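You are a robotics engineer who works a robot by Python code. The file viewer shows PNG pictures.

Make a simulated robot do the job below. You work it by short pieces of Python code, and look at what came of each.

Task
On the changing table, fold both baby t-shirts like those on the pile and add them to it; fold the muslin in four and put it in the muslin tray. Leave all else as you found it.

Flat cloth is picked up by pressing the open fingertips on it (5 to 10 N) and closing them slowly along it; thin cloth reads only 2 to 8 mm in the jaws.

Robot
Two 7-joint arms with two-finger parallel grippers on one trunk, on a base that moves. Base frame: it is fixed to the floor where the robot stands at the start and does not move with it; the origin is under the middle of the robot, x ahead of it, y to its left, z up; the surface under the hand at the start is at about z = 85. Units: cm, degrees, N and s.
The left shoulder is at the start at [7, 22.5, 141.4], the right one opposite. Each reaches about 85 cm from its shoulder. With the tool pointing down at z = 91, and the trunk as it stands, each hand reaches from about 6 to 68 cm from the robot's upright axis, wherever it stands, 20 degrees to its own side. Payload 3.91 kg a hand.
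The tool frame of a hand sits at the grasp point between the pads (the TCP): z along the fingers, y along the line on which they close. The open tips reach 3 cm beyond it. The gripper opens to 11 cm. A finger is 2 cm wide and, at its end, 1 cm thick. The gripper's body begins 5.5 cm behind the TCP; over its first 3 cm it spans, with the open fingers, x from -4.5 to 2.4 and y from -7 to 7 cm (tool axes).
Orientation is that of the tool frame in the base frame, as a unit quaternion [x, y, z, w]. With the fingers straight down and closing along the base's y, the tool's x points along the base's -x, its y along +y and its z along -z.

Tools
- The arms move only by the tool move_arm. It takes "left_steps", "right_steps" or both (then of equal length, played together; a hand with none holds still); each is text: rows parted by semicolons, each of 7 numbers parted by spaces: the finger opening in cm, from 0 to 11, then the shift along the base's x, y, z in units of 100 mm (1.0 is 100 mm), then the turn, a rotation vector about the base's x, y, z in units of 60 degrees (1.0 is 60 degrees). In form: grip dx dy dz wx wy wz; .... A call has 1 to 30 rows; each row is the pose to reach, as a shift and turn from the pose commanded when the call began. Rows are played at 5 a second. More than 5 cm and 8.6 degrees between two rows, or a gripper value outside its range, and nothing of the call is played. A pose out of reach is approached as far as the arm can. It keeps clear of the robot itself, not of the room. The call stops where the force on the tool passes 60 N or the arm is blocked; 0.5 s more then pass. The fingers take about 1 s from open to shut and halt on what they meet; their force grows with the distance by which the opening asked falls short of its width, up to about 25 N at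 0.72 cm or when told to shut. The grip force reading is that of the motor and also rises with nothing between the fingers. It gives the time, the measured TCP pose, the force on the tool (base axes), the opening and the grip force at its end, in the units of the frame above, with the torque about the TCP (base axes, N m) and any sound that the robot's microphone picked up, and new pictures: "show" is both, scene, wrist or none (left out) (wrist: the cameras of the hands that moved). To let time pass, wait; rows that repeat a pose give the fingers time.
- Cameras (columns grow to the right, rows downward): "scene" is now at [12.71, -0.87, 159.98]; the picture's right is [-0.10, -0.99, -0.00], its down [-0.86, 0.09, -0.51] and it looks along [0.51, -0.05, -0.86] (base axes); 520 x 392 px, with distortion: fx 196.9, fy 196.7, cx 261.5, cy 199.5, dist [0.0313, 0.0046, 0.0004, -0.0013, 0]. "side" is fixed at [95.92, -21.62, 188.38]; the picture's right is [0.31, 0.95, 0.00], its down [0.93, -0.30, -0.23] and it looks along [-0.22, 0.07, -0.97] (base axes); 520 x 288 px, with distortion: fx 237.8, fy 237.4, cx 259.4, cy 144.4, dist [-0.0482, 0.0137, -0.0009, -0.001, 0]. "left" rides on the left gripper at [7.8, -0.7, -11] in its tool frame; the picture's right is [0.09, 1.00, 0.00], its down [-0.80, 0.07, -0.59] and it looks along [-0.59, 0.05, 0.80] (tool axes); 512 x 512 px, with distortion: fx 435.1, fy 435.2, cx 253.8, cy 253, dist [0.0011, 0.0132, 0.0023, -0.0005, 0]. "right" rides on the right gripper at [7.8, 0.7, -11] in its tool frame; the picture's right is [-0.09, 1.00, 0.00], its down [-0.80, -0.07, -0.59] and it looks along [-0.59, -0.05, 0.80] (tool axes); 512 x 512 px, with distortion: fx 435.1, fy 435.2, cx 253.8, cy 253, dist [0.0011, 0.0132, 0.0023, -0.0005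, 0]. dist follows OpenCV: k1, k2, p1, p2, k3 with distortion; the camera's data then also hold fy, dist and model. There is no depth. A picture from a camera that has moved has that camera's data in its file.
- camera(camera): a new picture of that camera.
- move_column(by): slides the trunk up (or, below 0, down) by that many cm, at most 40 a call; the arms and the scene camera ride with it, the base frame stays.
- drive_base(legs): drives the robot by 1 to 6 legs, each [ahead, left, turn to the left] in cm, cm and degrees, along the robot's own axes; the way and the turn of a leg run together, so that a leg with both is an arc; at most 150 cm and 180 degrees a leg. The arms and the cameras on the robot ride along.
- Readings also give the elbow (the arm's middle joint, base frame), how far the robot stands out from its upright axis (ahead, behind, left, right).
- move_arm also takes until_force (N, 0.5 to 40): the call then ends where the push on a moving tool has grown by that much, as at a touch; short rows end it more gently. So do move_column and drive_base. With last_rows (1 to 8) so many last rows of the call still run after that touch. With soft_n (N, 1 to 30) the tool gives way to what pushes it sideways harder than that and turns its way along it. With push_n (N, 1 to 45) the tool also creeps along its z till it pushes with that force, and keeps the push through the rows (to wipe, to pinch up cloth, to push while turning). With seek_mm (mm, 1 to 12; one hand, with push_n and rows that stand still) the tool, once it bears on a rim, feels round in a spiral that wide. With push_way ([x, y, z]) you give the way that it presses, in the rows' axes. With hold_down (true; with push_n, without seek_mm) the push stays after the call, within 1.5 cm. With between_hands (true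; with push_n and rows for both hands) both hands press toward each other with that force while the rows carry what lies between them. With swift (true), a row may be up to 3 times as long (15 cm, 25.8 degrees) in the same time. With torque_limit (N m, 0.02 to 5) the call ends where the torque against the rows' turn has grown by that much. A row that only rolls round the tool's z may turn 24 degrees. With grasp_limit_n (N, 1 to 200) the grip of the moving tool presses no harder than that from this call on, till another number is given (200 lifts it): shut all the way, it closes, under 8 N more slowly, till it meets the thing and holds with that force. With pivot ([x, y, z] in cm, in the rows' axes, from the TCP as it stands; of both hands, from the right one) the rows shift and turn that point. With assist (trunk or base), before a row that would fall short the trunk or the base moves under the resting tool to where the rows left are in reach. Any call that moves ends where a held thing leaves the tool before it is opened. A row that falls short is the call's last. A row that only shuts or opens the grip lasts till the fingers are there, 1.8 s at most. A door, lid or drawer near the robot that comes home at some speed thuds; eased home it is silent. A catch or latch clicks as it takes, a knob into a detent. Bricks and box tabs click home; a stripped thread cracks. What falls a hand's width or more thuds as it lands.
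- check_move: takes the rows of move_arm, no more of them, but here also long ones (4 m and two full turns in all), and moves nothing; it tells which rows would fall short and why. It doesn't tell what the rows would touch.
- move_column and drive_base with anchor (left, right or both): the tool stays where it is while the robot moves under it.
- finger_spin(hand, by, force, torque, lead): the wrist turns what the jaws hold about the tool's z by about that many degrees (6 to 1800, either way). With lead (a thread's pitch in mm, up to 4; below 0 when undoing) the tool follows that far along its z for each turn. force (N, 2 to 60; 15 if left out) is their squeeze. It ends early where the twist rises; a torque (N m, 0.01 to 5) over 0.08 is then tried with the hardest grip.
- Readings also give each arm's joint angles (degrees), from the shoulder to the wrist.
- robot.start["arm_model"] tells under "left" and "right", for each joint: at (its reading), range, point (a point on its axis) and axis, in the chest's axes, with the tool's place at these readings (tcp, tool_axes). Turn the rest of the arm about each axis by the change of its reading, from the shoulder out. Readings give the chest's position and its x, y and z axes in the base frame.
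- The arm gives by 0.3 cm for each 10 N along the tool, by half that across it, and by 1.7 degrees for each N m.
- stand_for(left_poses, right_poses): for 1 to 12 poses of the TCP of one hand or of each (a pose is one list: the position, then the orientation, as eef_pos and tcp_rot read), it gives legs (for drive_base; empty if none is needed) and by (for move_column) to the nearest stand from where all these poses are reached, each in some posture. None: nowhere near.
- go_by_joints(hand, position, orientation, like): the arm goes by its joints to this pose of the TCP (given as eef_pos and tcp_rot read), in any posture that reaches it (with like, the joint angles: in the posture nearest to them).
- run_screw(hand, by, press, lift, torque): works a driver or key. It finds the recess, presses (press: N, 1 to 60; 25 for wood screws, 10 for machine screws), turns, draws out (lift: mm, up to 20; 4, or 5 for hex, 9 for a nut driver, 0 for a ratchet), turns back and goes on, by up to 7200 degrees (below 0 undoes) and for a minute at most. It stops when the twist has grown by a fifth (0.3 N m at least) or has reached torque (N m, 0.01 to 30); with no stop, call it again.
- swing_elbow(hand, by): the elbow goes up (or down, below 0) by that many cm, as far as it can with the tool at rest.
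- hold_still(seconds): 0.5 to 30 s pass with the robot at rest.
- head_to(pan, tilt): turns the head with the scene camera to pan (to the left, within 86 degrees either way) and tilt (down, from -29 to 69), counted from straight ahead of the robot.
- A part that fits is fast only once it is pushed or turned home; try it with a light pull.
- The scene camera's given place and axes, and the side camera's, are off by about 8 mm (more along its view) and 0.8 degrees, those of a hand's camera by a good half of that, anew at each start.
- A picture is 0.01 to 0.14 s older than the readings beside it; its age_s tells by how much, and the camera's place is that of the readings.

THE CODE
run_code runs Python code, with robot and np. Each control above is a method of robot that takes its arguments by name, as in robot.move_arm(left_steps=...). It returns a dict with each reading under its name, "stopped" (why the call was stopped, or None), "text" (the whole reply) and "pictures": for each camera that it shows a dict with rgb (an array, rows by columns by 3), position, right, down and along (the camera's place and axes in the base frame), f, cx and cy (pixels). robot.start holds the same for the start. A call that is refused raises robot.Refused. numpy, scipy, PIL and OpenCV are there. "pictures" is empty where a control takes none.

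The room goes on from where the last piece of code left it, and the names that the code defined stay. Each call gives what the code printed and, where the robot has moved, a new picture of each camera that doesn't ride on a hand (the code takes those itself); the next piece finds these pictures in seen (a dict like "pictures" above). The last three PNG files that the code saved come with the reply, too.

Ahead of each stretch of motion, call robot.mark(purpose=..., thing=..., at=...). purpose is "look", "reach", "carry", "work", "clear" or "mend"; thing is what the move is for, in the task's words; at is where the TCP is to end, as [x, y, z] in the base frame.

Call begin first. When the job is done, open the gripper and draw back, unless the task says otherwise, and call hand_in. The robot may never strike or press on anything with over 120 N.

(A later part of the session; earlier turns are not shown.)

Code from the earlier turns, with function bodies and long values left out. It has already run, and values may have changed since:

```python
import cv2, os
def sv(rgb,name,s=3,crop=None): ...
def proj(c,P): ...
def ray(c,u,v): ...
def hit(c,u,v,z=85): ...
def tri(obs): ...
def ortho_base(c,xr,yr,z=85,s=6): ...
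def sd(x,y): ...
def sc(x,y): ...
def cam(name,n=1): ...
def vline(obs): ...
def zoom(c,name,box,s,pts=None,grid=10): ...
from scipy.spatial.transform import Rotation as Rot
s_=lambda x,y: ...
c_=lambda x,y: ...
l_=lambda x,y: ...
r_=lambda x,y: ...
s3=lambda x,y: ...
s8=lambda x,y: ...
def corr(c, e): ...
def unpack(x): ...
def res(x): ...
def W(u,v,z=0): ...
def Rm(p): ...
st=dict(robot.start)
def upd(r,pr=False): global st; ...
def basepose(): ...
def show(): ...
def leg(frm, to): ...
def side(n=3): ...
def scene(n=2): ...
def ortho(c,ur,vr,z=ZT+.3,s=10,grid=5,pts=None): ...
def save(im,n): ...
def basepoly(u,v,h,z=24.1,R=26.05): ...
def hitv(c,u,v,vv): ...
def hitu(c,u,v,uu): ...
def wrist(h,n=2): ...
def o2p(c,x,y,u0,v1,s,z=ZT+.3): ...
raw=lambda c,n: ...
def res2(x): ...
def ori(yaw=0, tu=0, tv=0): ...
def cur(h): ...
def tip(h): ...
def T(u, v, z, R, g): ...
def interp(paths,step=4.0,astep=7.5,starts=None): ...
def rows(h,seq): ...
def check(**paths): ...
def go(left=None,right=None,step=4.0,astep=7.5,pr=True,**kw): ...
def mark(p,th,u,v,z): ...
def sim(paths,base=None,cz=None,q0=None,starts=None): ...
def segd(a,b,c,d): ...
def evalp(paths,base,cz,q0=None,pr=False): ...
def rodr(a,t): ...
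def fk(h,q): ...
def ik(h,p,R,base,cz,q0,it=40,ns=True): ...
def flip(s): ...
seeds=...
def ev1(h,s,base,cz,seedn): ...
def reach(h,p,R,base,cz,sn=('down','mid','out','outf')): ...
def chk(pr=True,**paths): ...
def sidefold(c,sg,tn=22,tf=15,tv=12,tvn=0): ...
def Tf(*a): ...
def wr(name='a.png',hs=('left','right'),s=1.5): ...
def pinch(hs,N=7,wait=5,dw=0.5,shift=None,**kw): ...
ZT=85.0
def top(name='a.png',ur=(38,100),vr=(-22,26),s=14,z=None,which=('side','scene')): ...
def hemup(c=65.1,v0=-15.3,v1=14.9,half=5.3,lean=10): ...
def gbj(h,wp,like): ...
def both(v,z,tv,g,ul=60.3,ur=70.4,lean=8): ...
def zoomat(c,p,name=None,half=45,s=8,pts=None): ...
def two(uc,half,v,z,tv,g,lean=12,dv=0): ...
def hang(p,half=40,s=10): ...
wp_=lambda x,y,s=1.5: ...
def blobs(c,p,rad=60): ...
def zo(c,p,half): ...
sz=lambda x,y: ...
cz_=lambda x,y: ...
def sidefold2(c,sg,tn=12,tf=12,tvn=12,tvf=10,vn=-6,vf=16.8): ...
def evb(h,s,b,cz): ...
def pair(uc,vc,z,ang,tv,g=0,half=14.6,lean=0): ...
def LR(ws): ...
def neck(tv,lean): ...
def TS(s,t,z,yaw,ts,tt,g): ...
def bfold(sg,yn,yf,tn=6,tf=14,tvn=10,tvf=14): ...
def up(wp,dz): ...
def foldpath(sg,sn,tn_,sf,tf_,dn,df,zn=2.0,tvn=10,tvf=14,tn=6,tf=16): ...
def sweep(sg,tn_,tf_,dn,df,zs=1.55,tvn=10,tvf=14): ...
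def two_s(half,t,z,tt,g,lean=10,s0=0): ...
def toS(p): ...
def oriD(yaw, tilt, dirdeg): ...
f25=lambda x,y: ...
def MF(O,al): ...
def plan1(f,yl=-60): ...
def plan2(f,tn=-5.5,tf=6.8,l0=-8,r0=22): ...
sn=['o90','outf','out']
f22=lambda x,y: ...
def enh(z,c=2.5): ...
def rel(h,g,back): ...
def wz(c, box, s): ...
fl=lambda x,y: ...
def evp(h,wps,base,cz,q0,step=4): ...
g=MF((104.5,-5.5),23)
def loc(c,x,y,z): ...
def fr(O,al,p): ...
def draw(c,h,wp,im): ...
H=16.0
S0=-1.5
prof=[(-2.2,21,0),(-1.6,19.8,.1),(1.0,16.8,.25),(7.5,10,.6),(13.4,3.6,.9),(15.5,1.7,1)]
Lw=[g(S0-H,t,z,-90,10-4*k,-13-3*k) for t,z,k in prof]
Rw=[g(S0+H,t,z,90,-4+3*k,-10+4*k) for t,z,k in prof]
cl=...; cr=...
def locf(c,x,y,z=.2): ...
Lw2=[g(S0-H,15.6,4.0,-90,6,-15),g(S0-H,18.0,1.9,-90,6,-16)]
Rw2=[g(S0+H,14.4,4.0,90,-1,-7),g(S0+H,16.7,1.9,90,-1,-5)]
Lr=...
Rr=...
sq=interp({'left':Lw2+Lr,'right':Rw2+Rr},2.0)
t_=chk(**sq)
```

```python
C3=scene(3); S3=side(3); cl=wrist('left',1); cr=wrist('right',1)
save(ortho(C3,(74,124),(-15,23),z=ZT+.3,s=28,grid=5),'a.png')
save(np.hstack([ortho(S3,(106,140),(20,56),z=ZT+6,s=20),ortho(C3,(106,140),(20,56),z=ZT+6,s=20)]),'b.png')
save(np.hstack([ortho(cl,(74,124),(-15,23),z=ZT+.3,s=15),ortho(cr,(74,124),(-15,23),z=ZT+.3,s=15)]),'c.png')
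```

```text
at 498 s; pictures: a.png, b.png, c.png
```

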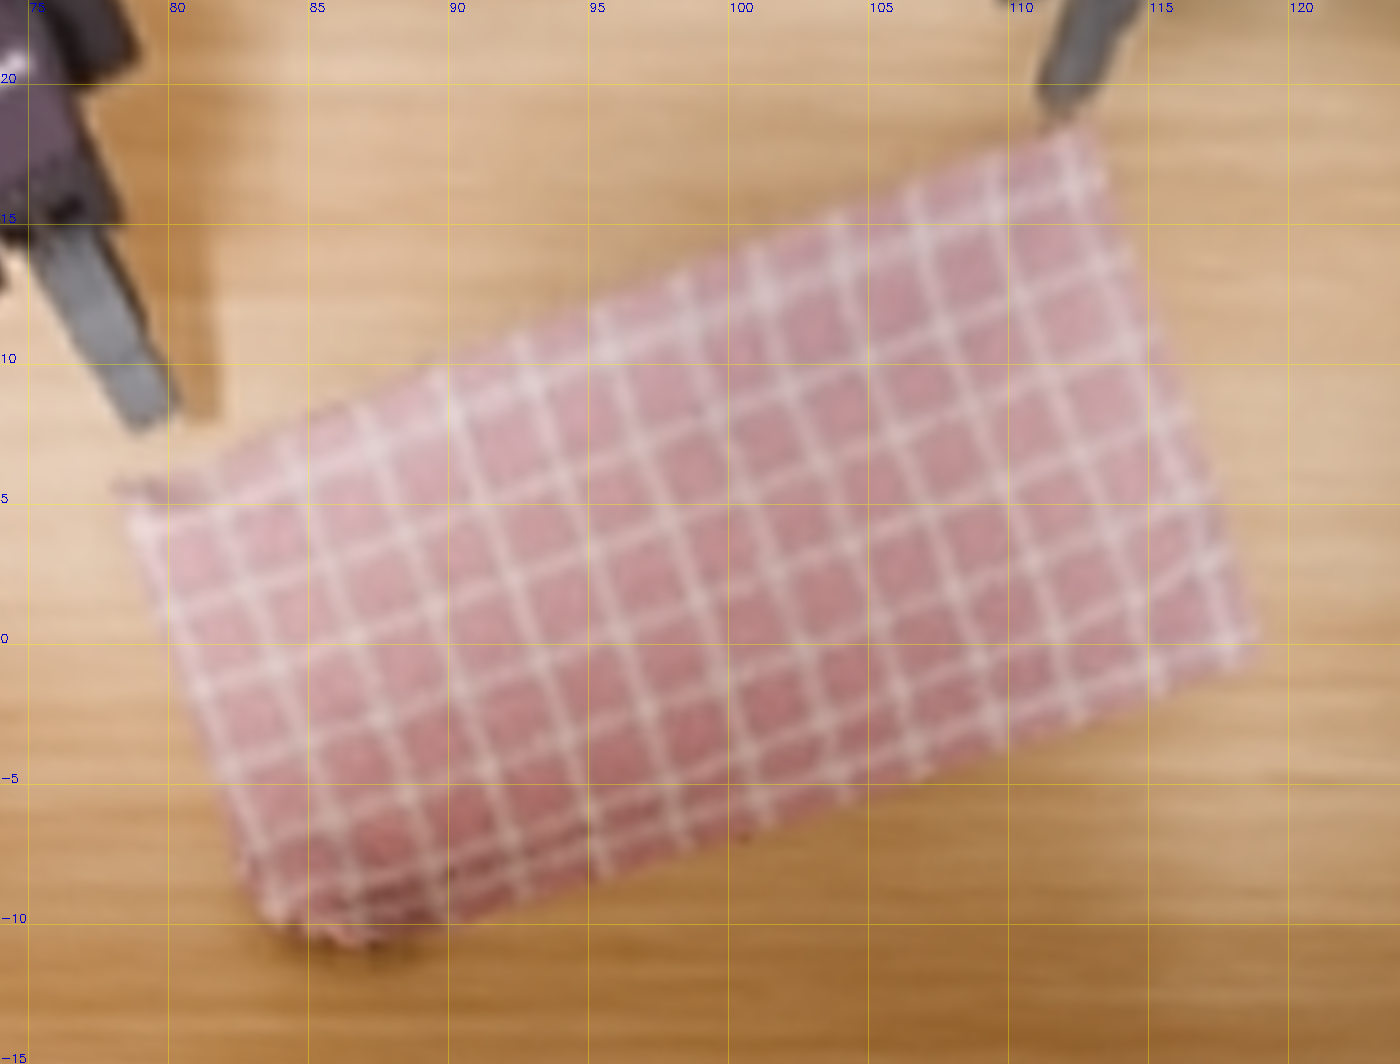

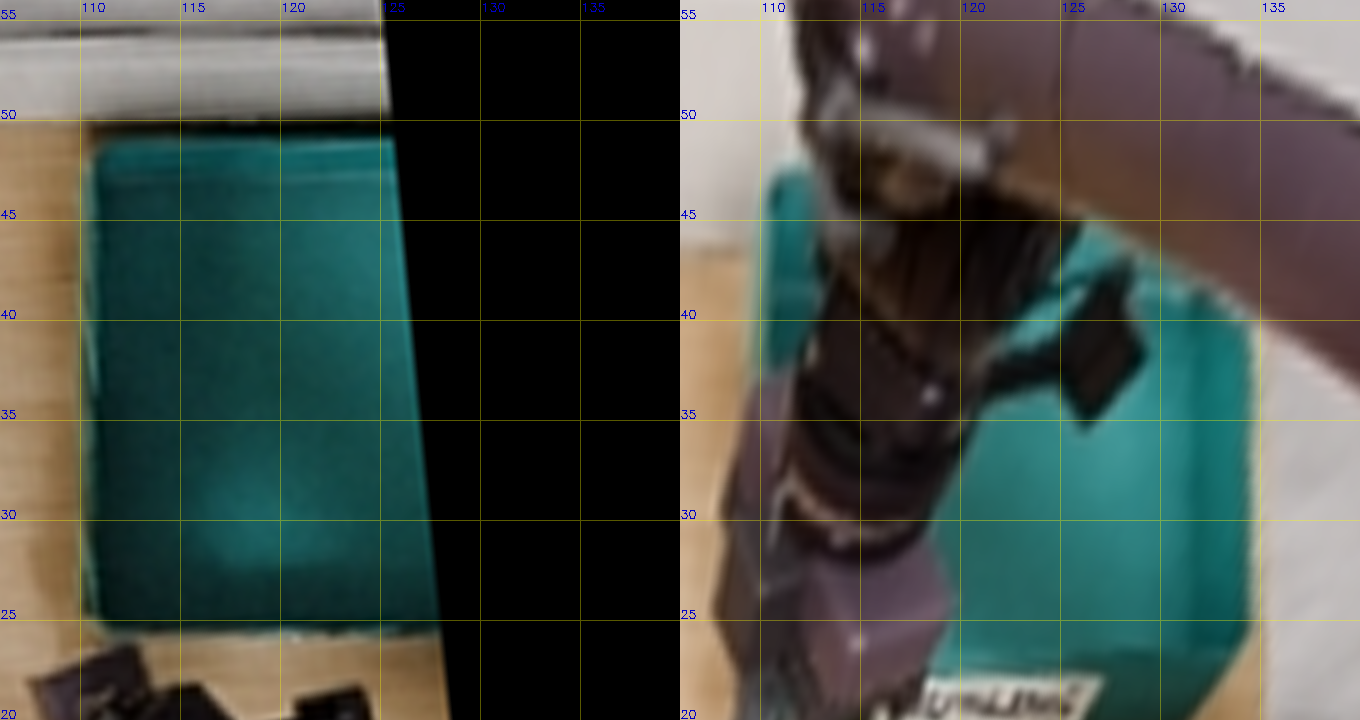

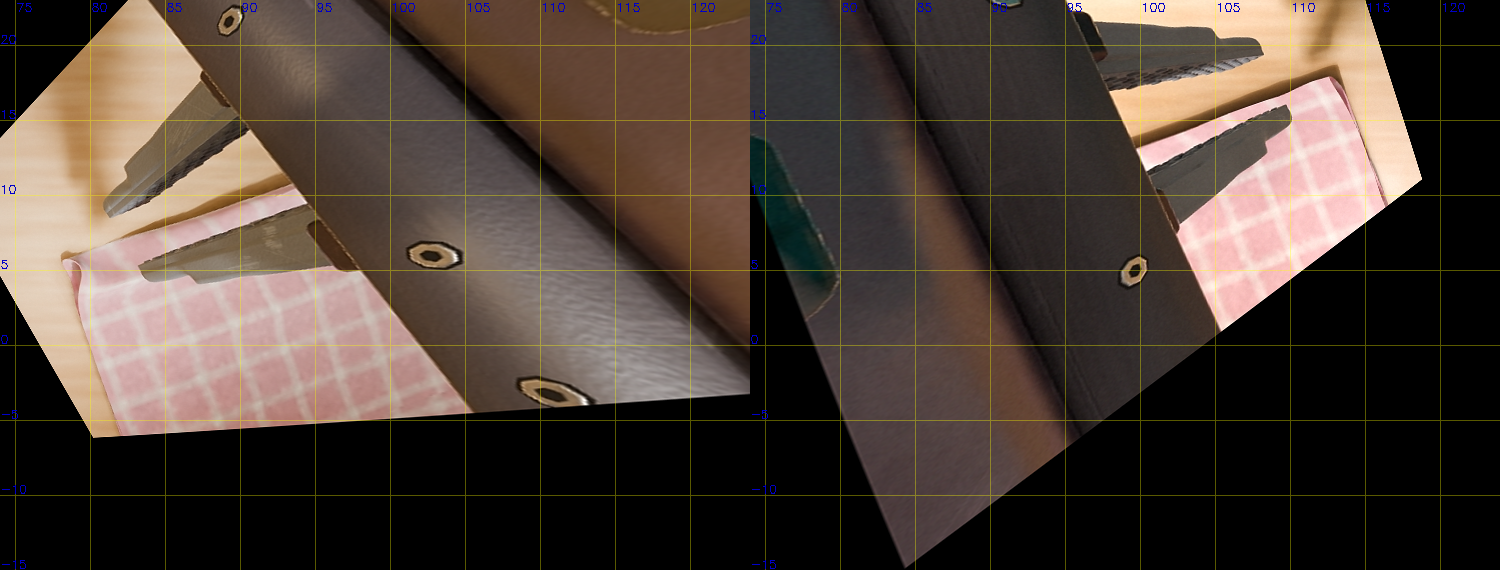

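```python
m=MF((101.45,-6.4),18.5); b=basepose(); cz=st['chest position'][2]
for l0 in (0,-8,-15,-22):
    print('L',l0,[ev1('left',[m(0,16.7,.3,-180,0,l0),m(0,16.7,8,-180,0,l0)],b,cz,[s_]) for s_ in sn])
for r0 in (8,15,22):
    print('R',r0,[ev1('right',[m(0,4,.3,0,0,r0),m(0,4,8,0,0,r0)],b,cz,[s_]) for s_ in sn])
def Rt(h,lean,tilt,beta=0):
    # closing plane = packet's normal plane; lean about the closing axis (+ = tips toward +u), then tilt toward +v
    return Rot.from_rotvec([0,0,np.radians(beta)])*Rot.from_rotvec([np.radians(tilt),0,0])*ori(-90 if h=='left' else 90,lean,0)
def maxv(h,u,z,R,base,cz,sd):
    lo,hi=25,55; q=np.array(sd,float)
    p,_,_=T(u,lo,z,R,0); q,e,_=ik(h,p,R,base,cz,q,it=60)
    if e>.3: return -1
    v=lo
    while v<hi:
        p,_,_=T(u,v+1,z,R,0); q2,e,_=ik(h,p,R,base,cz,q,it=30)
        if e>.15 or q2[3]<12: break
        v+=1; q=q2
    return v
for hd in (70,76,83.5):
  for cz_ in (112,118,125):
    o=[]
    for z in (23,17):
        o.append([maxv('left',115.2,z,Rt('left',ln,tl),(b[0],b[1],hd),cz_,seeds['o90']) for ln,tl in ((15,75),(25,60),(25,75),(25,88))]+['|']+
             [maxv('right',127.9,z,Rt('right',ln,tl),(b[0],b[1],hd),cz_,seeds['outf']) for ln,tl in ((-10,60),(-10,75),(0,75),(-10,88))])
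    print(hd,cz_,o)
```

```text
L 0 [(21, 'o90'), (21, 'outf'), (21, 'out')]
L -8 [(19, 'o90'), (19, 'outf'), (19, 'out')]
L -15 [(16, 'o90'), (16, 'outf'), (16, 'out')]
L -22 [(10, 'o90'), (10, 'outf'), (10, 'out')]
R 8 [(15, 'o90'), (15, 'outf'), (15, 'out')]
R 15 [(14, 'o90'), (14, 'outf'), (14, 'out')]
R 22 [(14, 'o90'), (15, 'outf'), (14, 'out')]
70 112 [[46, 43, 46, 47, '|', 36, 39, 40, 40], [46, 44, 46, 47, '|', 37, 39, 40, 39]]
70 118 [[46, 44, 46, 47, '|', 37, 39, 40, 39], [45, 44, 46, 45, '|', 36, 38, 39, 38]]
70 125 [[45, 44, 46, 45, '|', 36, 38, 39, 38], [43, 43, 44, 43, '|', 35, 37, 38, 36]]
76 112 [[43, 40, 44, 45, '|', 39, 41, 42, 42], [43, 41, 44, 44, '|', 39, 41, 42, 42]]
76 118 [[43, 41, 44, 44, '|', 39, 41, 42, 42], [42, 41, 43, 42, '|', 39, 41, 42, 40]]
76 125 [[42, 41, 43, 42, '|', 39, 40, 42, 40], [40, 40, 41, 40, '|', 38, 39, 40, 38]]
83.5 112 [[38, 37, 40, 41, '|', 41, 44, 45, 45], [38, 37, 40, 40, '|', 41, 44, 45, 44]]
83.5 118 [[38, 37, 40, 40, '|', 41, 44, 45, 44], [38, 37, 39, 39, '|', 41, 44, 45, 43]]
83.5 125 [[37, 37, 39, 38, '|', 41, 43, 45, 43], [36, 36, 37, 36, '|', 41, 42, 43, 41]]
at 498 s; pictures: none, as the robot has not moved
```

```python
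tl_,tr_=17.2,2.7
wl=[m(0,tl_,3.2,-180,0,-10,4.8)]
for r0 in (12,16,20):
    wrr=[m(0,tr_,3.2,0,0,r0,4.8)]
    sq=interp({'left':wl,'right':wrr}); print(r0,len(sq['left'])); chk(**sq)
sim({'left':wl,'right':wrr})
```

```text
12 13
every row is in reach
16 13
every row is in reach
20 13
every row is in reach
l [96. 10. 91.] err 0.0 [  98    4 -125   61  -63   34   -5] elb [ 76.  -6. 128.] wr [ 95.  14. 110.]
r [101.  -5.  91.] err 0.0 [  93   25 -111  117  -62  -25  154] elb [131. -14. 126.] wr [103. -11. 109.]
at 498 s; pictures: scene, side
```

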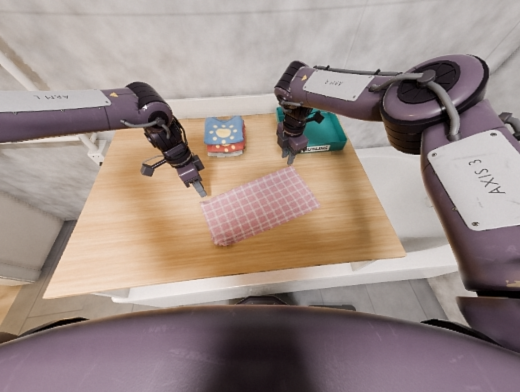

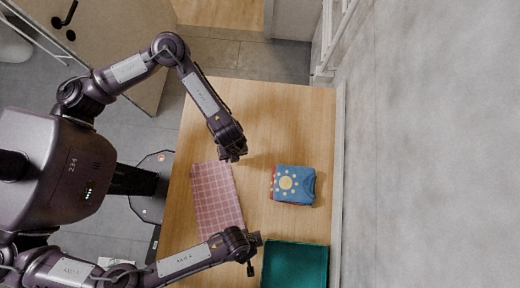

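```python
def PK(cu,cv,z,beta,tilt,ll,lr,half=7.25,g_=0):
    # both hands on the spine: centre (cu,cv), spine direction beta, tilt toward the packet's +normal
    d=np.array([np.cos(np.radians(beta)),np.sin(np.radians(beta))])*half
    return T(cu-d[0],cv-d[1],z,Rt('left',ll,tilt,beta),g_),T(cu+d[0],cv+d[1],z,Rt('right',lr,tilt,beta),g_)
c0=np.array([101.45,-6.4])+9.95*np.array([-np.sin(np.radians(18.5)),np.cos(np.radians(18.5))]); print(c0)
a,b_=PK(*c0,.3,-71.5,0,10,-13); print(a[0],m(0,tl_,.3,-180,0,-10)[0],np.degrees((a[1]*m(0,tl_,.3,-180,0,-10)[1].inv()).magnitude()),np.degrees((b_[1]*m(0,tr_,.3,0,0,13)[1].inv()).magnitude()))
P1=[PK(*c0,.3,-71.5,0,10,-13),PK(*c0,20.5,-71.5,0,10,-13),PK(104,8,25,-38,18,13,-12),PK(112,19,32,0,48,18,-9)]
b=basepose()
for i,h in enumerate(('left','right')):
    q0=ik(h,*P1[0][i][:2],b,124.8,st[h+'_joint angles'],it=120)[0]
    r_=evp(h,[p[i] for p in P1],b,124.8,q0); print(h,r_)
    b2=(b[0],b[1],77.5)
    P2=[PK(118.6,16.8,23,-6,48,18,-9),PK(121.85,42,23,0,78,22,-5),PK(121.85,42,16.5,0,76,22,-5),PK(121.85,36,10,0,64,20,-6),PK(121.85,30.5,5.8,0,54,20,-6)]
    print(h,evp(h,[p[i] for p in P2],b2,115.8,r_[3]))
    for p in P2:
        q,e,Pj=ik(h,*p[i][:2],b2,115.8,r_[3],it=100); print('   ',round(e,2),q.round(),'elb',Pj[3].round(),'wr',Pj[5].round())
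```

```text
[98.29281867  3.03582037]
[95.82706178 10.40519089 88.25442326] [95.82706178 10.40519089 88.25442326] 1.9350643410546302e-14 1.9350643410546302e-14
left (0.02, 15, (57, 93), [122, 17, -108, 92, -54, -13, 76])
left (0.02, 12, (27, 92), [80, 9, -90, 58, -29, -35, 29])
    0.0 [ 122.   17. -108.   92.  -54.  -13.   76.] elb [ 72.  -7. 131.] wr [103.   3. 122.]
    0.01 [  91.   -1. -100.   33.  -11.  -22.   19.] elb [ 82.  -4. 116.] wr [106.  22. 112.]
    0.02 [  85.   -3. -100.   28.   -7.  -20.   17.] elb [ 83.  -5. 113.] wr [106.  22. 106.]
    0.0 [  86.    4. -102.   47.  -20.  -28.   31.] elb [ 80.  -4. 114.] wr [107.  17. 104.]
    0.0 [  89.    6. -106.   58.  -30.  -28.   46.] elb [ 79.  -4. 115.] wr [107.  14. 103.]
right (0.02, 8, (101, 119), [130, 48, -122, 101, -44, -2, 45])
right (0.02, 24, (20, 100), [97, 30, -122, 62, -15, 0, 27])
    0.0 [ 130.   48. -122.  101.  -44.   -2.   45.] elb [142. -31. 129.] wr [128.  -0. 123.]
    0.0 [  95.   13. -121.   29.    0.    6.   29.] elb [129. -15. 117.] wr [131.  21. 113.]
    0.01 [  88.    9. -121.   21.    3.    8.   29.] elb [127. -14. 114.] wr [131.  21. 107.]
    0.0 [  94.   23. -122.   49.   -6.    2.   27.] elb [134. -18. 117.] wr [131.  16. 105.]
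    0.0 [  97.   30. -122.   62.  -15.    0.   27.] elb [137. -20. 118.] wr [131.  13. 104.]
at 498 s; pictures: none, as the robot has not moved
```

```python
mark('reach','muslin (middle line of the strip, for the second fold)',98.3,3.0,0.4)
wl=[m(0,tl_,3.2,-180,0,-10,4.8)]; wrr=[m(0,tr_,3.2,0,0,13,4.8)]
go(left=wl,right=wrr)
cl,cr=wrist('left'),wrist('right')
ims=[cv2.resize(np.ascontiguousarray(c['rgb'][:350][::-1,::-1]),None,fx=1.5,fy=1.5,interpolation=cv2.INTER_CUBIC) for c in (cl,cr)]
draw(cl,'left',m(0,tl_,.3,-180,0,-10,4.8),ims[0]); draw(cr,'right',m(0,tr_,.3,0,0,13,4.8),ims[1])
save(np.hstack(ims),'b.png')
save(np.hstack([ortho(cl,(84,114),(-12,20),z=ZT+.3,s=24,pts=[(95.35,11.8),(101.45,-6.4),(98.4,2.7)]),ortho(cr,(84,114),(-12,20),z=ZT+.3,s=24,pts=[(95.35,11.8),(101.45,-6.4),(98.4,2.7)])]),'c.png')
```

```text
["left joints allow a turn about the tool's z of: [190.0, -190.0]", "right joints allow a turn about the tool's z of: [20.0, -350.0]", 'stops so far: 1']
t 500.7 stopped None base uvh [ 94.1 -44.9  83.5] chest z 125.02 out [66.0, 26.0, 31.0, 40.0]
left uvz [96.04 10.41 91.21] w 4.81 ff 0.1 F [ 1.1 -1.   0. ] elb [ 76.  -6. 130.] q [101, 4, -129, 65, -58, 35, 0]
right uvz [100.93  -4.59  91.12] w 4.81 ff 0.0 F [1.3 0.7 2.2] elb [131. -14. 122.] q [85, 24, -100, 112, -74, -21, 151]
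rows 13 {'left': [96.2, 9.94, 3.25], 'right': [100.7, -3.96, 3.2]} err {'left': 0.22, 'right': 0.16}
at 501 s; pictures: scene, side, b.png, c.png
```

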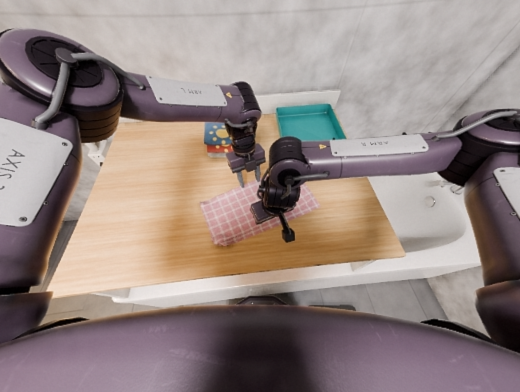

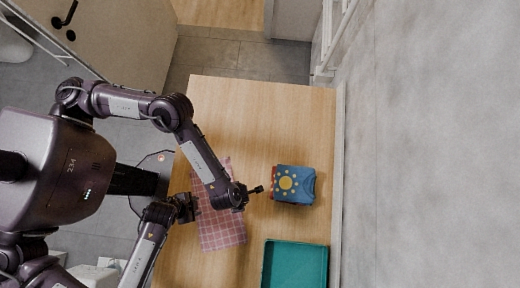

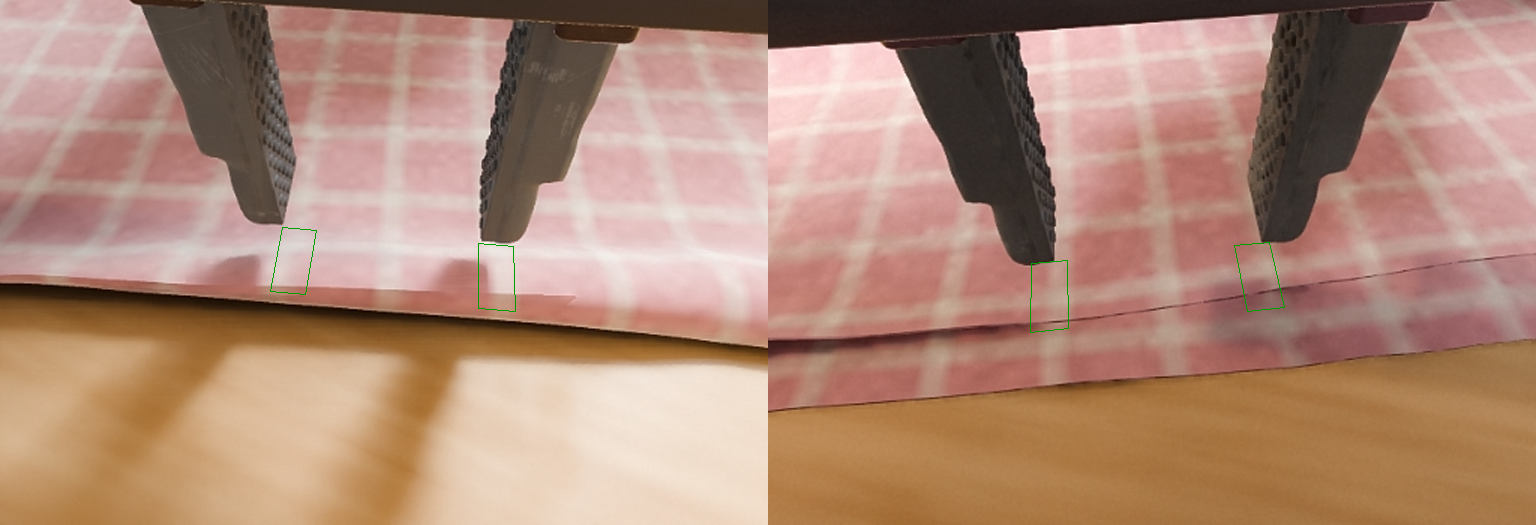

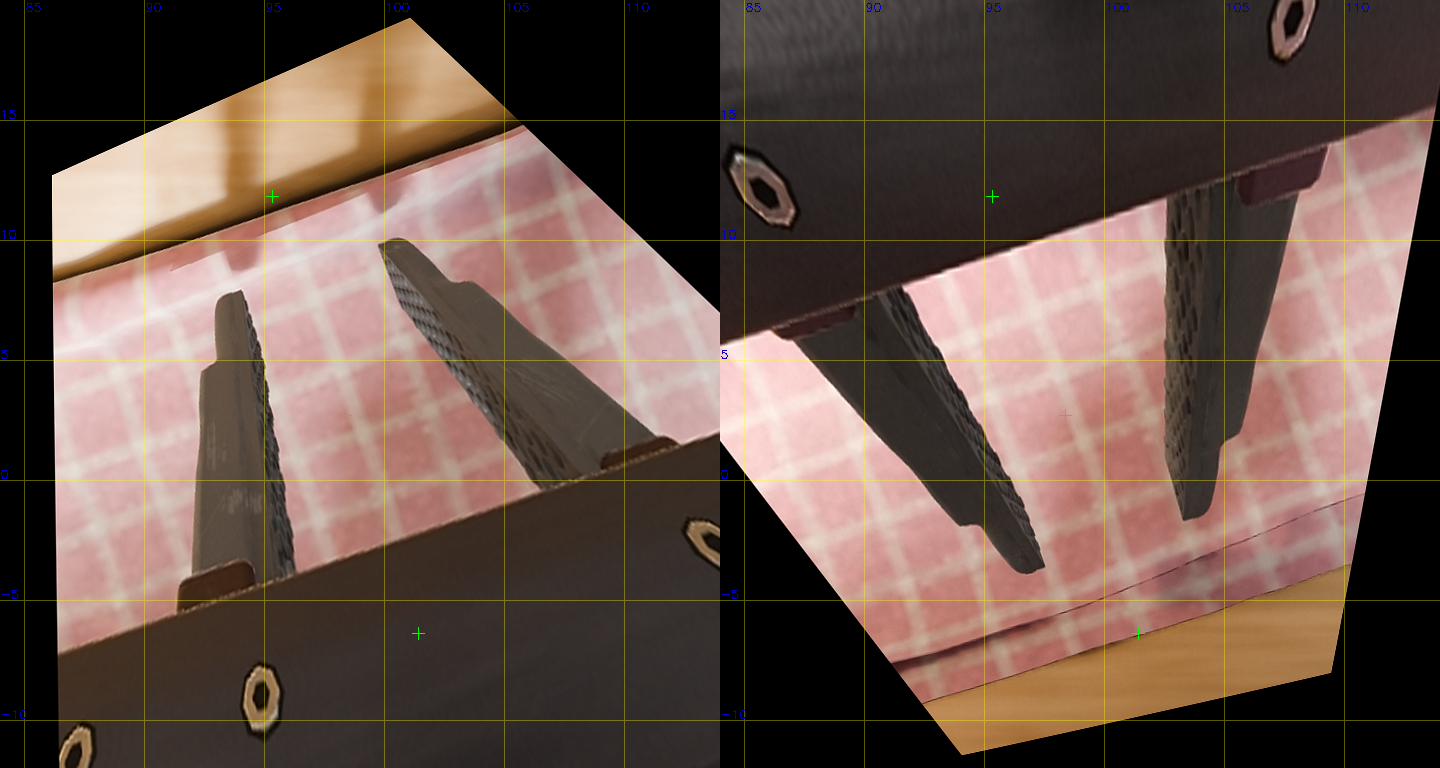

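```python
go(left=[m(0.1,16.7,.65,-180,0,-10,4.8)],right=[m(0.05,2.5,.65,0,0,13,4.8)],step=1.5)
r=pinch(['left','right'],N=7,wait=4,dw=0.4)
wr('b.png')
```

```text
["left joints allow a turn about the tool's z of: [180.0, -190.0]", "right joints allow a turn about the tool's z of: [30.0, -340.0]", 'stops so far: 1']
t 502.4 stopped None base uvh [ 94.1 -44.9  83.5] chest z 124.88 out [66.0, 26.0, 31.0, 39.0]
left uvz [95.89 10.08 88.5 ] w 4.81 ff 0.0 F [ 0.6 -1.9  0.6] elb [ 76.  -5. 127.] q [97, 4, -127, 62, -60, 32, -2]
right uvz [100.73  -4.45  88.57] w 4.81 ff 0.1 F [ 2.5 -1.6  1.4] elb [130. -13. 121.] q [83, 23, -103, 110, -71, -22, 150]
rows 2 {'left': [96.05, 9.57, 0.55], 'right': [100.53, -3.82, 0.64]} err {'left': 0.25, 'right': 0.28}
["left joints allow a turn about the tool's z of: [180.0, -190.0]", "right joints allow a turn about the tool's z of: [30.0, -340.0]", 'stops so far: 1']
t 512.4 stopped None base uvh [ 94.1 -44.9  83.5] chest z 124.89 out [66.0, 26.0, 31.0, 39.0]
left uvz [95.92  9.96 88.23] w 0.23 ff 3.4 F [-1.2 -1.4  8.3] elb [ 75.  -5. 127.] q [96, 4, -127, 63, -59, 32, -2]
right uvz [100.7   -4.37  88.3 ] w 0.44 ff 5.3 F [ 2.9 -0.9  6.1] elb [130. -13. 121.] q [83, 23, -103, 109, -70, -23, 149]
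{'left': [96.1, 9.46, 0.28], 'right': [100.49, -3.73, 0.38]}
at 512 s; pictures: scene, side, b.png
```

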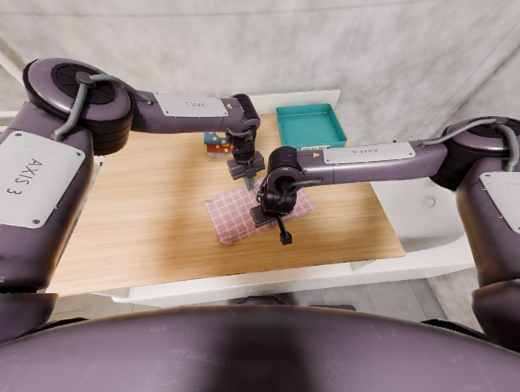

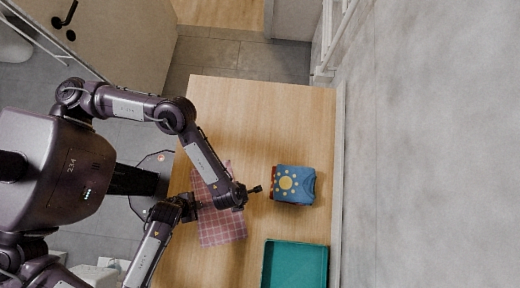

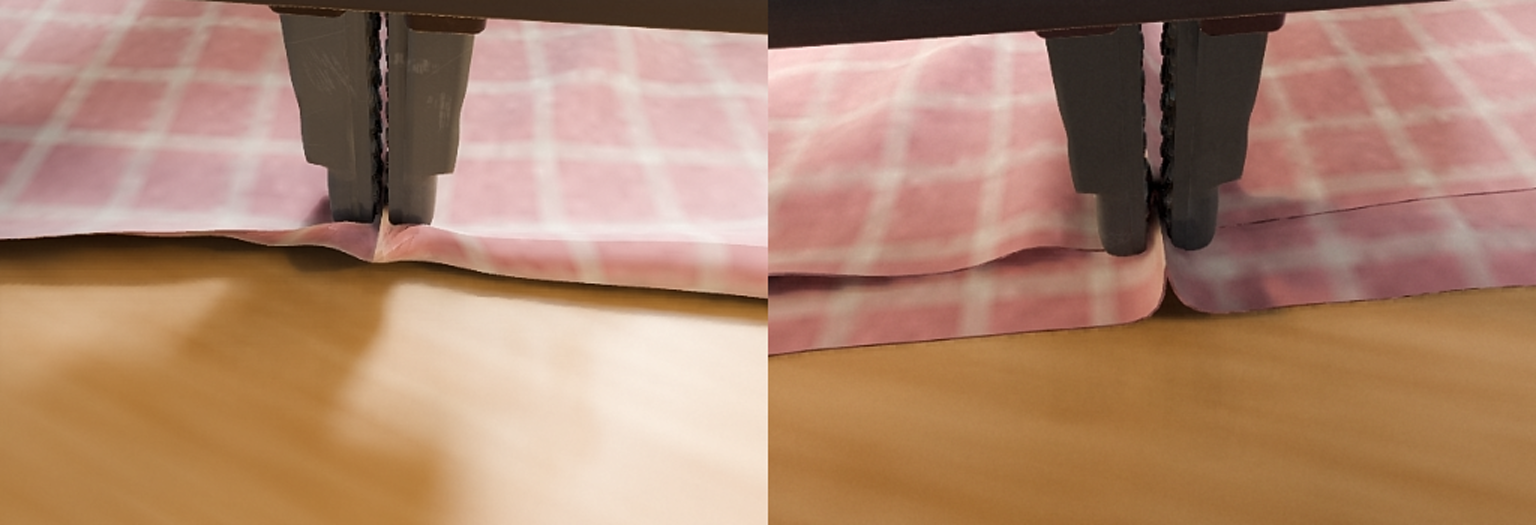

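```python
upd(robot.hold_still(seconds=0.5),1)
cl=wrist('left',1); cr=wrist('right',1)
save(np.hstack([wz(cl,(160,240,350,380),4),wz(cr,(165,250,355,390),4)]),'b.png')
C3=scene(3); S3=side(3)
save(np.hstack([ortho(S3,(76,122),(-16,22),z=ZT+.3,s=16),ortho(C3,(76,122),(-16,22),z=ZT+.3,s=16)]),'a.png')
```

```text
t 512.9 stopped None base uvh [ 94.1 -44.9  83.5] chest z 124.89 out [66.0, 26.0, 31.0, 39.0]
left uvz [95.93  9.97 88.23] w 0.23 ff 3.2 F [-1.2 -1.7  9. ] elb [ 75.  -5. 127.] q [96, 4, -127, 63, -59, 32, -2]
right uvz [100.7   -4.36  88.3 ] w 0.44 ff 5.9 F [ 2.8 -1.   6.7] elb [130. -13. 121.] q [83, 23, -103, 109, -70, -23, 149]
at 513 s; pictures: scene, side, b.png, a.png
```

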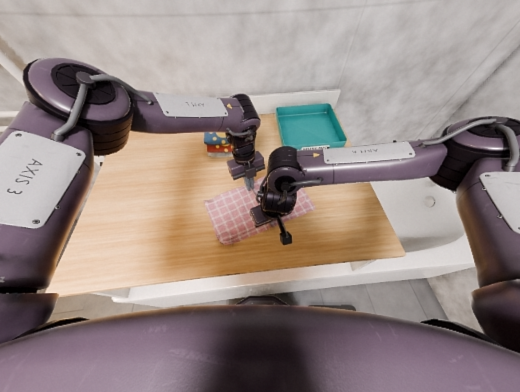

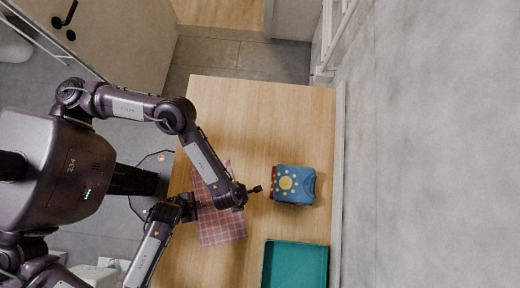

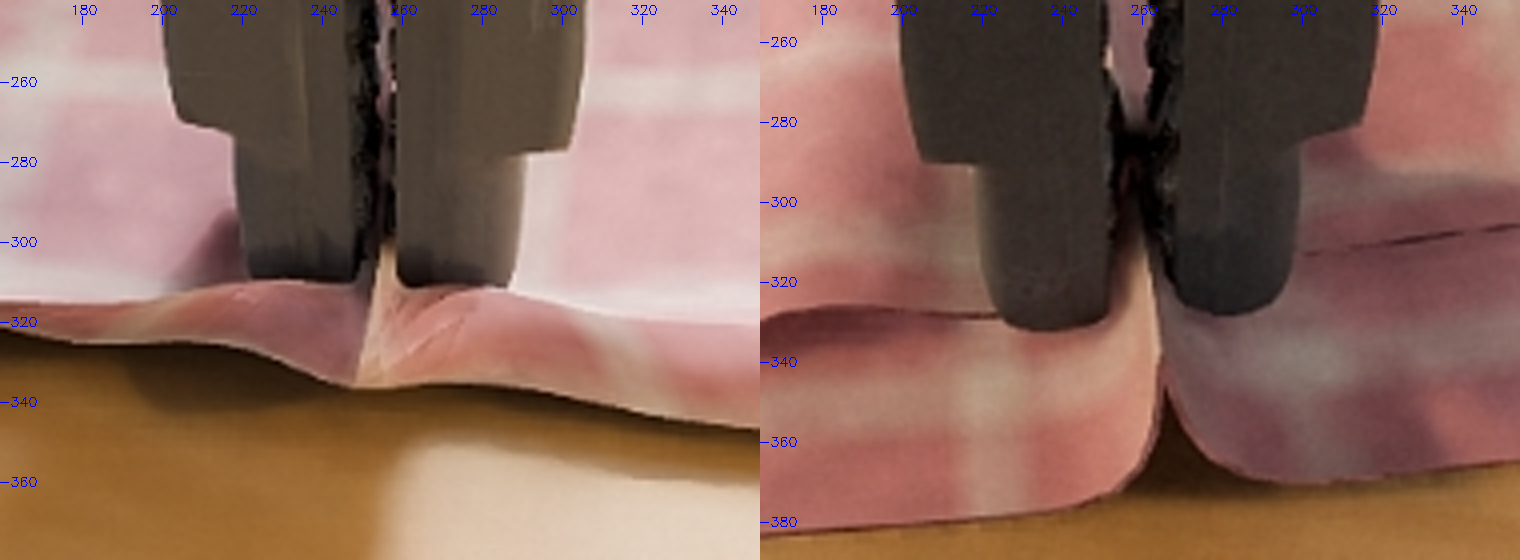

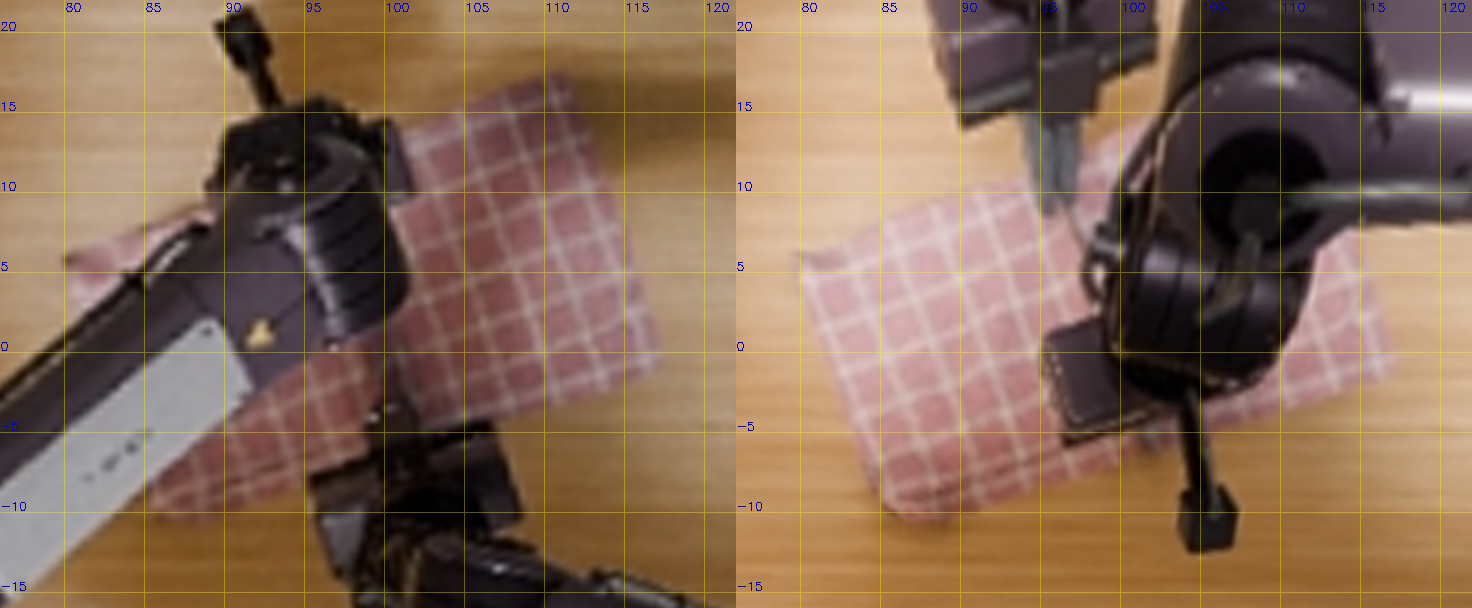

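```python
print(r['text'][:1500])
go(left=[(*cur('left'),0)],right=[(*cur('right'),0)])
```

```text
time_s: 512.4
left_eef_pos: [91.4, -30.76, 88.23]
left_tcp_rot: [0.737, 0.67, -0.065, 0.061]
left_force: [-1.7, -0.8, 8.3]
left_mean force: [-1.34, -1.12, 7.17]
left_moment: [0.25, -0.21, 0.03]
left_grip_width: 0.23
left_finger_force: 3.4
left_joint angles: [96.2, 3.9, -126.9, 62.7, -59.3, 31.6, -2.0]
left_elbow: [66.4, -36.1, 126.9]
right_eef_pos: [89.8, -45.78, 88.3]
right_tcp_rot: [-0.664, 0.74, 0.076, 0.084]
right_force: [2.3, -2.0, 6.1]
right_mean force: [1.58, -2.02, 6.37]
right_moment: [0.22, 0.05, 0.08]
right_grip_width: 0.44
right_finger_force: 5.3
right_joint angles: [82.6, 23.2, -102.8, 109.3, -70.5, -23.1, 148.9]
right_elbow: [113.0, -66.3, 120.8]
left joints allow a turn about the tool's z of: [180.0, -190.0]
right joints allow a turn about the tool's z of: [30.0, -340.0]
trunk travel left (down, up): [-74.3, 19.7]
robot x, y, heading: [66.94, -79.88, 59.0]
stands out: [66.0, 26.0, 31.0, 39.0]
chest position: [67.37, -79.29, 124.89]
chest axes: [[0.5132, 0.8583, -0.0037], [-0.8583, 0.5132, 0.0005], [0.0023, 0.0029, 1.0]]
head pan, tilt: [0.0, 58.0]
stops so far: 1
["left joints allow a turn about the tool's z of: [180.0, -190.0]", "right joints allow a turn about the tool's z of: [30.0, -340.0]", 'stops so far: 1']
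t 513.1 stopped None base uvh [ 94.1 -44.9  83.5] chest z 124.89 out [66.0, 26.0, 31.0, 39.0]
left uvz [95.93  9.97 88.23] w 0.23 ff 3.8 F [-1.2 -1.7  9. ] elb [ 75.  -5. 127.] q [96, 4, -127, 63, -59, 32, -2]
right uvz [100.7   -4.36  88.3 ] w 0.44 ff 5.2 F [ 2.8 -1.   6.5] elb [130. -13. 121.] q [83, 23, -103, 109, -70, -23, 149]
rows 1 {'left': [96.11, 9.47, 0.28], 'right': [100.48, -3.72, 0.38]} err {'left': 0.0, 'right': 0.0}
at 513 s; pictures: scene, side
```

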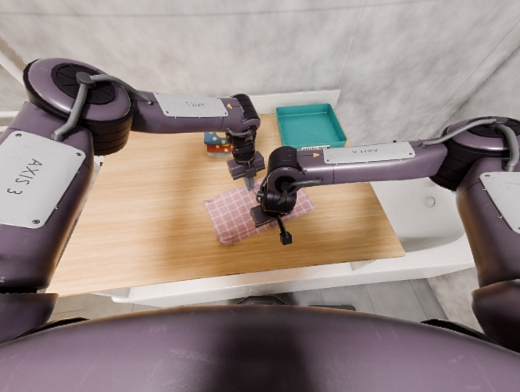

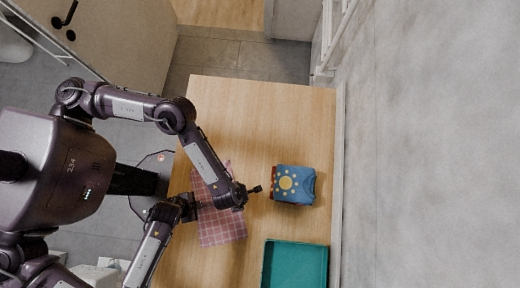

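```python
go(left=[(*cur('left'),0)]*3,right=[(*cur('right'),0)]*3,grasp_limit_n=24)
```

```text
["left joints allow a turn about the tool's z of: [180.0, -190.0]", "right joints allow a turn about the tool's z of: [30.0, -340.0]", 'stops so far: 1']
t 513.8 stopped None base uvh [ 94.1 -44.9  83.5] chest z 124.88 out [66.0, 26.0, 31.0, 39.0]
left uvz [95.93  9.97 88.23] w 0.23 ff 3.2 F [-1.4 -1.6  9. ] elb [ 75.  -5. 127.] q [96, 4, -127, 63, -59, 32, -2]
right uvz [100.7   -4.36  88.3 ] w 0.44 ff 6.2 F [ 2.9 -1.   6.6] elb [130. -13. 121.] q [83, 23, -103, 109, -70, -23, 149]
rows 3 {'left': [96.11, 9.47, 0.28], 'right': [100.48, -3.72, 0.38]} err {'left': 0.0, 'right': 0.0}
at 514 s; pictures: scene, side
```

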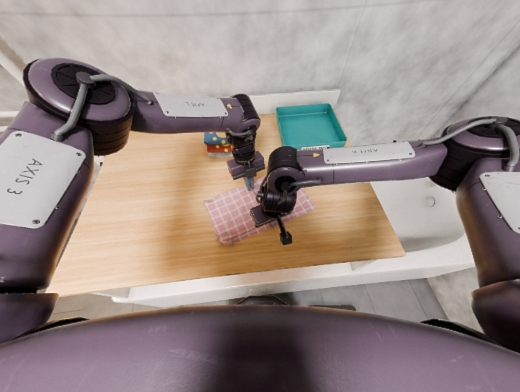

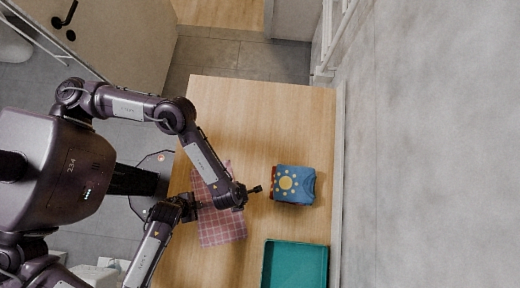

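```python
z6=' 0 0 0 0 0 0'
r=upd(robot.move_arm(left_steps='; '.join(str(x)+z6 for x in (0.7,0,0)),right_steps='; '.join(str(x)+z6 for x in (0.85,0,0)),grasp_limit_n=200),1)
cl=wrist('left',1); cr=wrist('right',1)
save(np.hstack([wz(cl,(160,240,350,380),4),wz(cr,(165,250,355,390),4)]),'b.png')
```

```text
t 516.0 stopped None base uvh [ 94.1 -44.9  83.5] chest z 124.88 out [66.0, 26.0, 31.0, 39.0]
left uvz [95.91 10.01 88.25] w 0.18 ff 23.7 F [ 0.7 -2.   2.8] elb [ 75.  -5. 127.] q [96, 4, -127, 62, -60, 32, -2]
right uvz [100.67  -4.36  88.31] w 0.35 ff 16.5 F [ 0.9 -1.7  3.8] elb [130. -13. 121.] q [83, 23, -103, 109, -70, -23, 149]
at 516 s; pictures: scene, side, b.png
```

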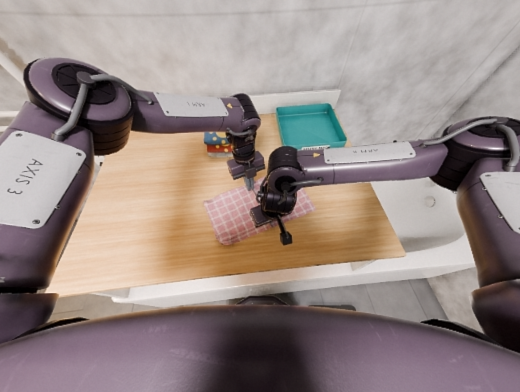

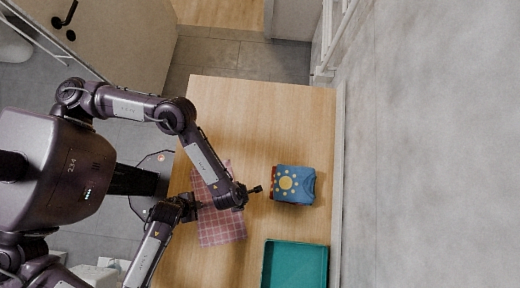

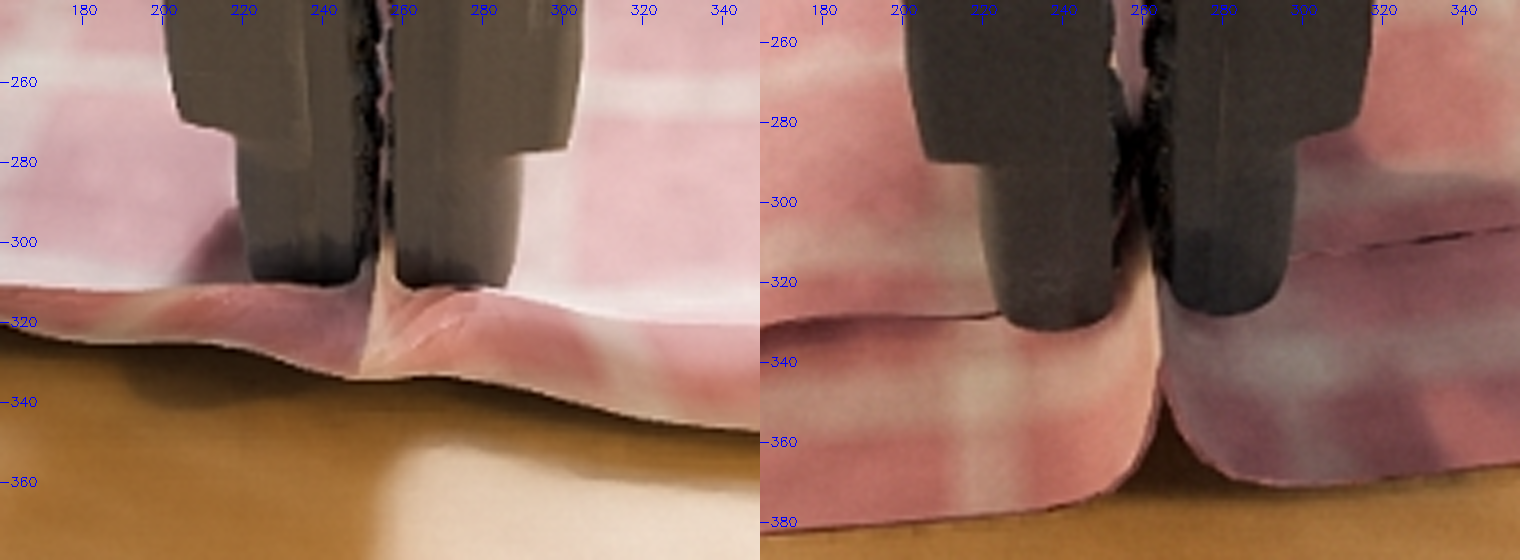

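```python
c1=(tip('left')[:2]+tip('right')[:2])/2; hf=np.linalg.norm(tip('left')[:2]-tip('right')[:2])/2; print(c1,hf)
HF=hf+0.1
Pl=[PK(*c1,3,-71.5,0,10,-13,hf),PK(c1[0]+.4,c1[1]+1,20.5,-71.5,0,10,-13,HF)]
sq=interp({'left':[p[0] for p in Pl],'right':[p[1] for p in Pl]},2.0); t_=chk(**sq)
if t_.startswith('every'):
    mark('work','muslin (second fold: lift it by its middle line)',c1[0],c1[1],20.5)
    go(left=[p[0] for p in Pl],right=[p[1] for p in Pl],step=[1.5,2.0])
```

```text
[98.26788318  2.88788746] 6.963421383295991
every row is in reach
["left joints allow a turn about the tool's z of: [190.0, -180.0]", "right joints allow a turn about the tool's z of: [10.0, -350.0]", 'stops so far: 1']
t 519.3 stopped None base uvh [ 94.1 -44.9  83.5] chest z 124.85 out [67.0, 26.0, 30.0, 39.0]
left uvz [ 96.27  10.9  108.11] w 0.18 ff 24.3 F [-1.8 -0.1 -0.3] elb [ 75.  -9. 139.] q [120, 3, -126, 66, -71, 50, -6]
right uvz [101.13  -3.39 108.2 ] w 0.35 ff 16.2 F [ 1.9 -0.2  1.6] elb [130. -17. 139.] q [122, 24, -104, 118, -71, 13, 160]
rows 11 {'left': [96.44, 10.41, 20.15], 'right': [100.93, -2.74, 20.28]} err {'left': 0.39, 'right': 0.23}
at 519 s; pictures: scene, side
```

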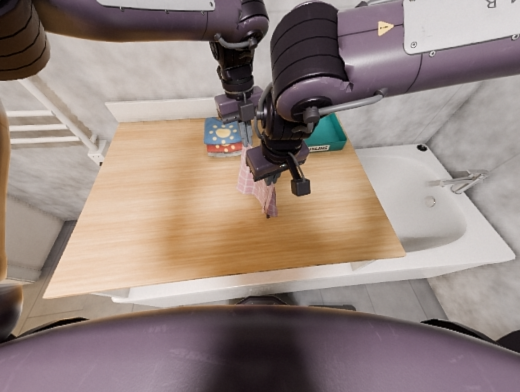

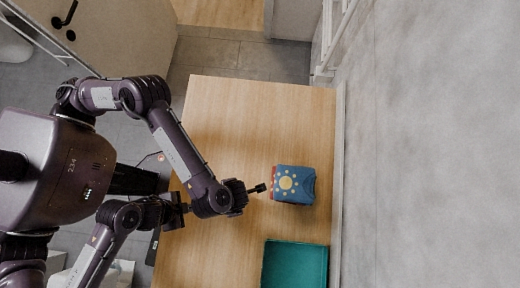

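```python
C3=scene(1); S3=side(1); cl=wrist('left',1); cr=wrist('right',1)
save(np.hstack([wz(cl,(120,270,390,512),2.8),wz(cr,(120,270,390,512),2.8)]),'b.png')
p_=W(c1[0],c1[1],ZT+12)
save(np.hstack([zoomat(C3,(c1[0],c1[1],ZT+12),half=45,s=8),zoomat(S3,(c1[0],c1[1],ZT+12),half=45,s=8)]),'a.png')
```

```text
at 520 s; pictures: b.png, a.png
```

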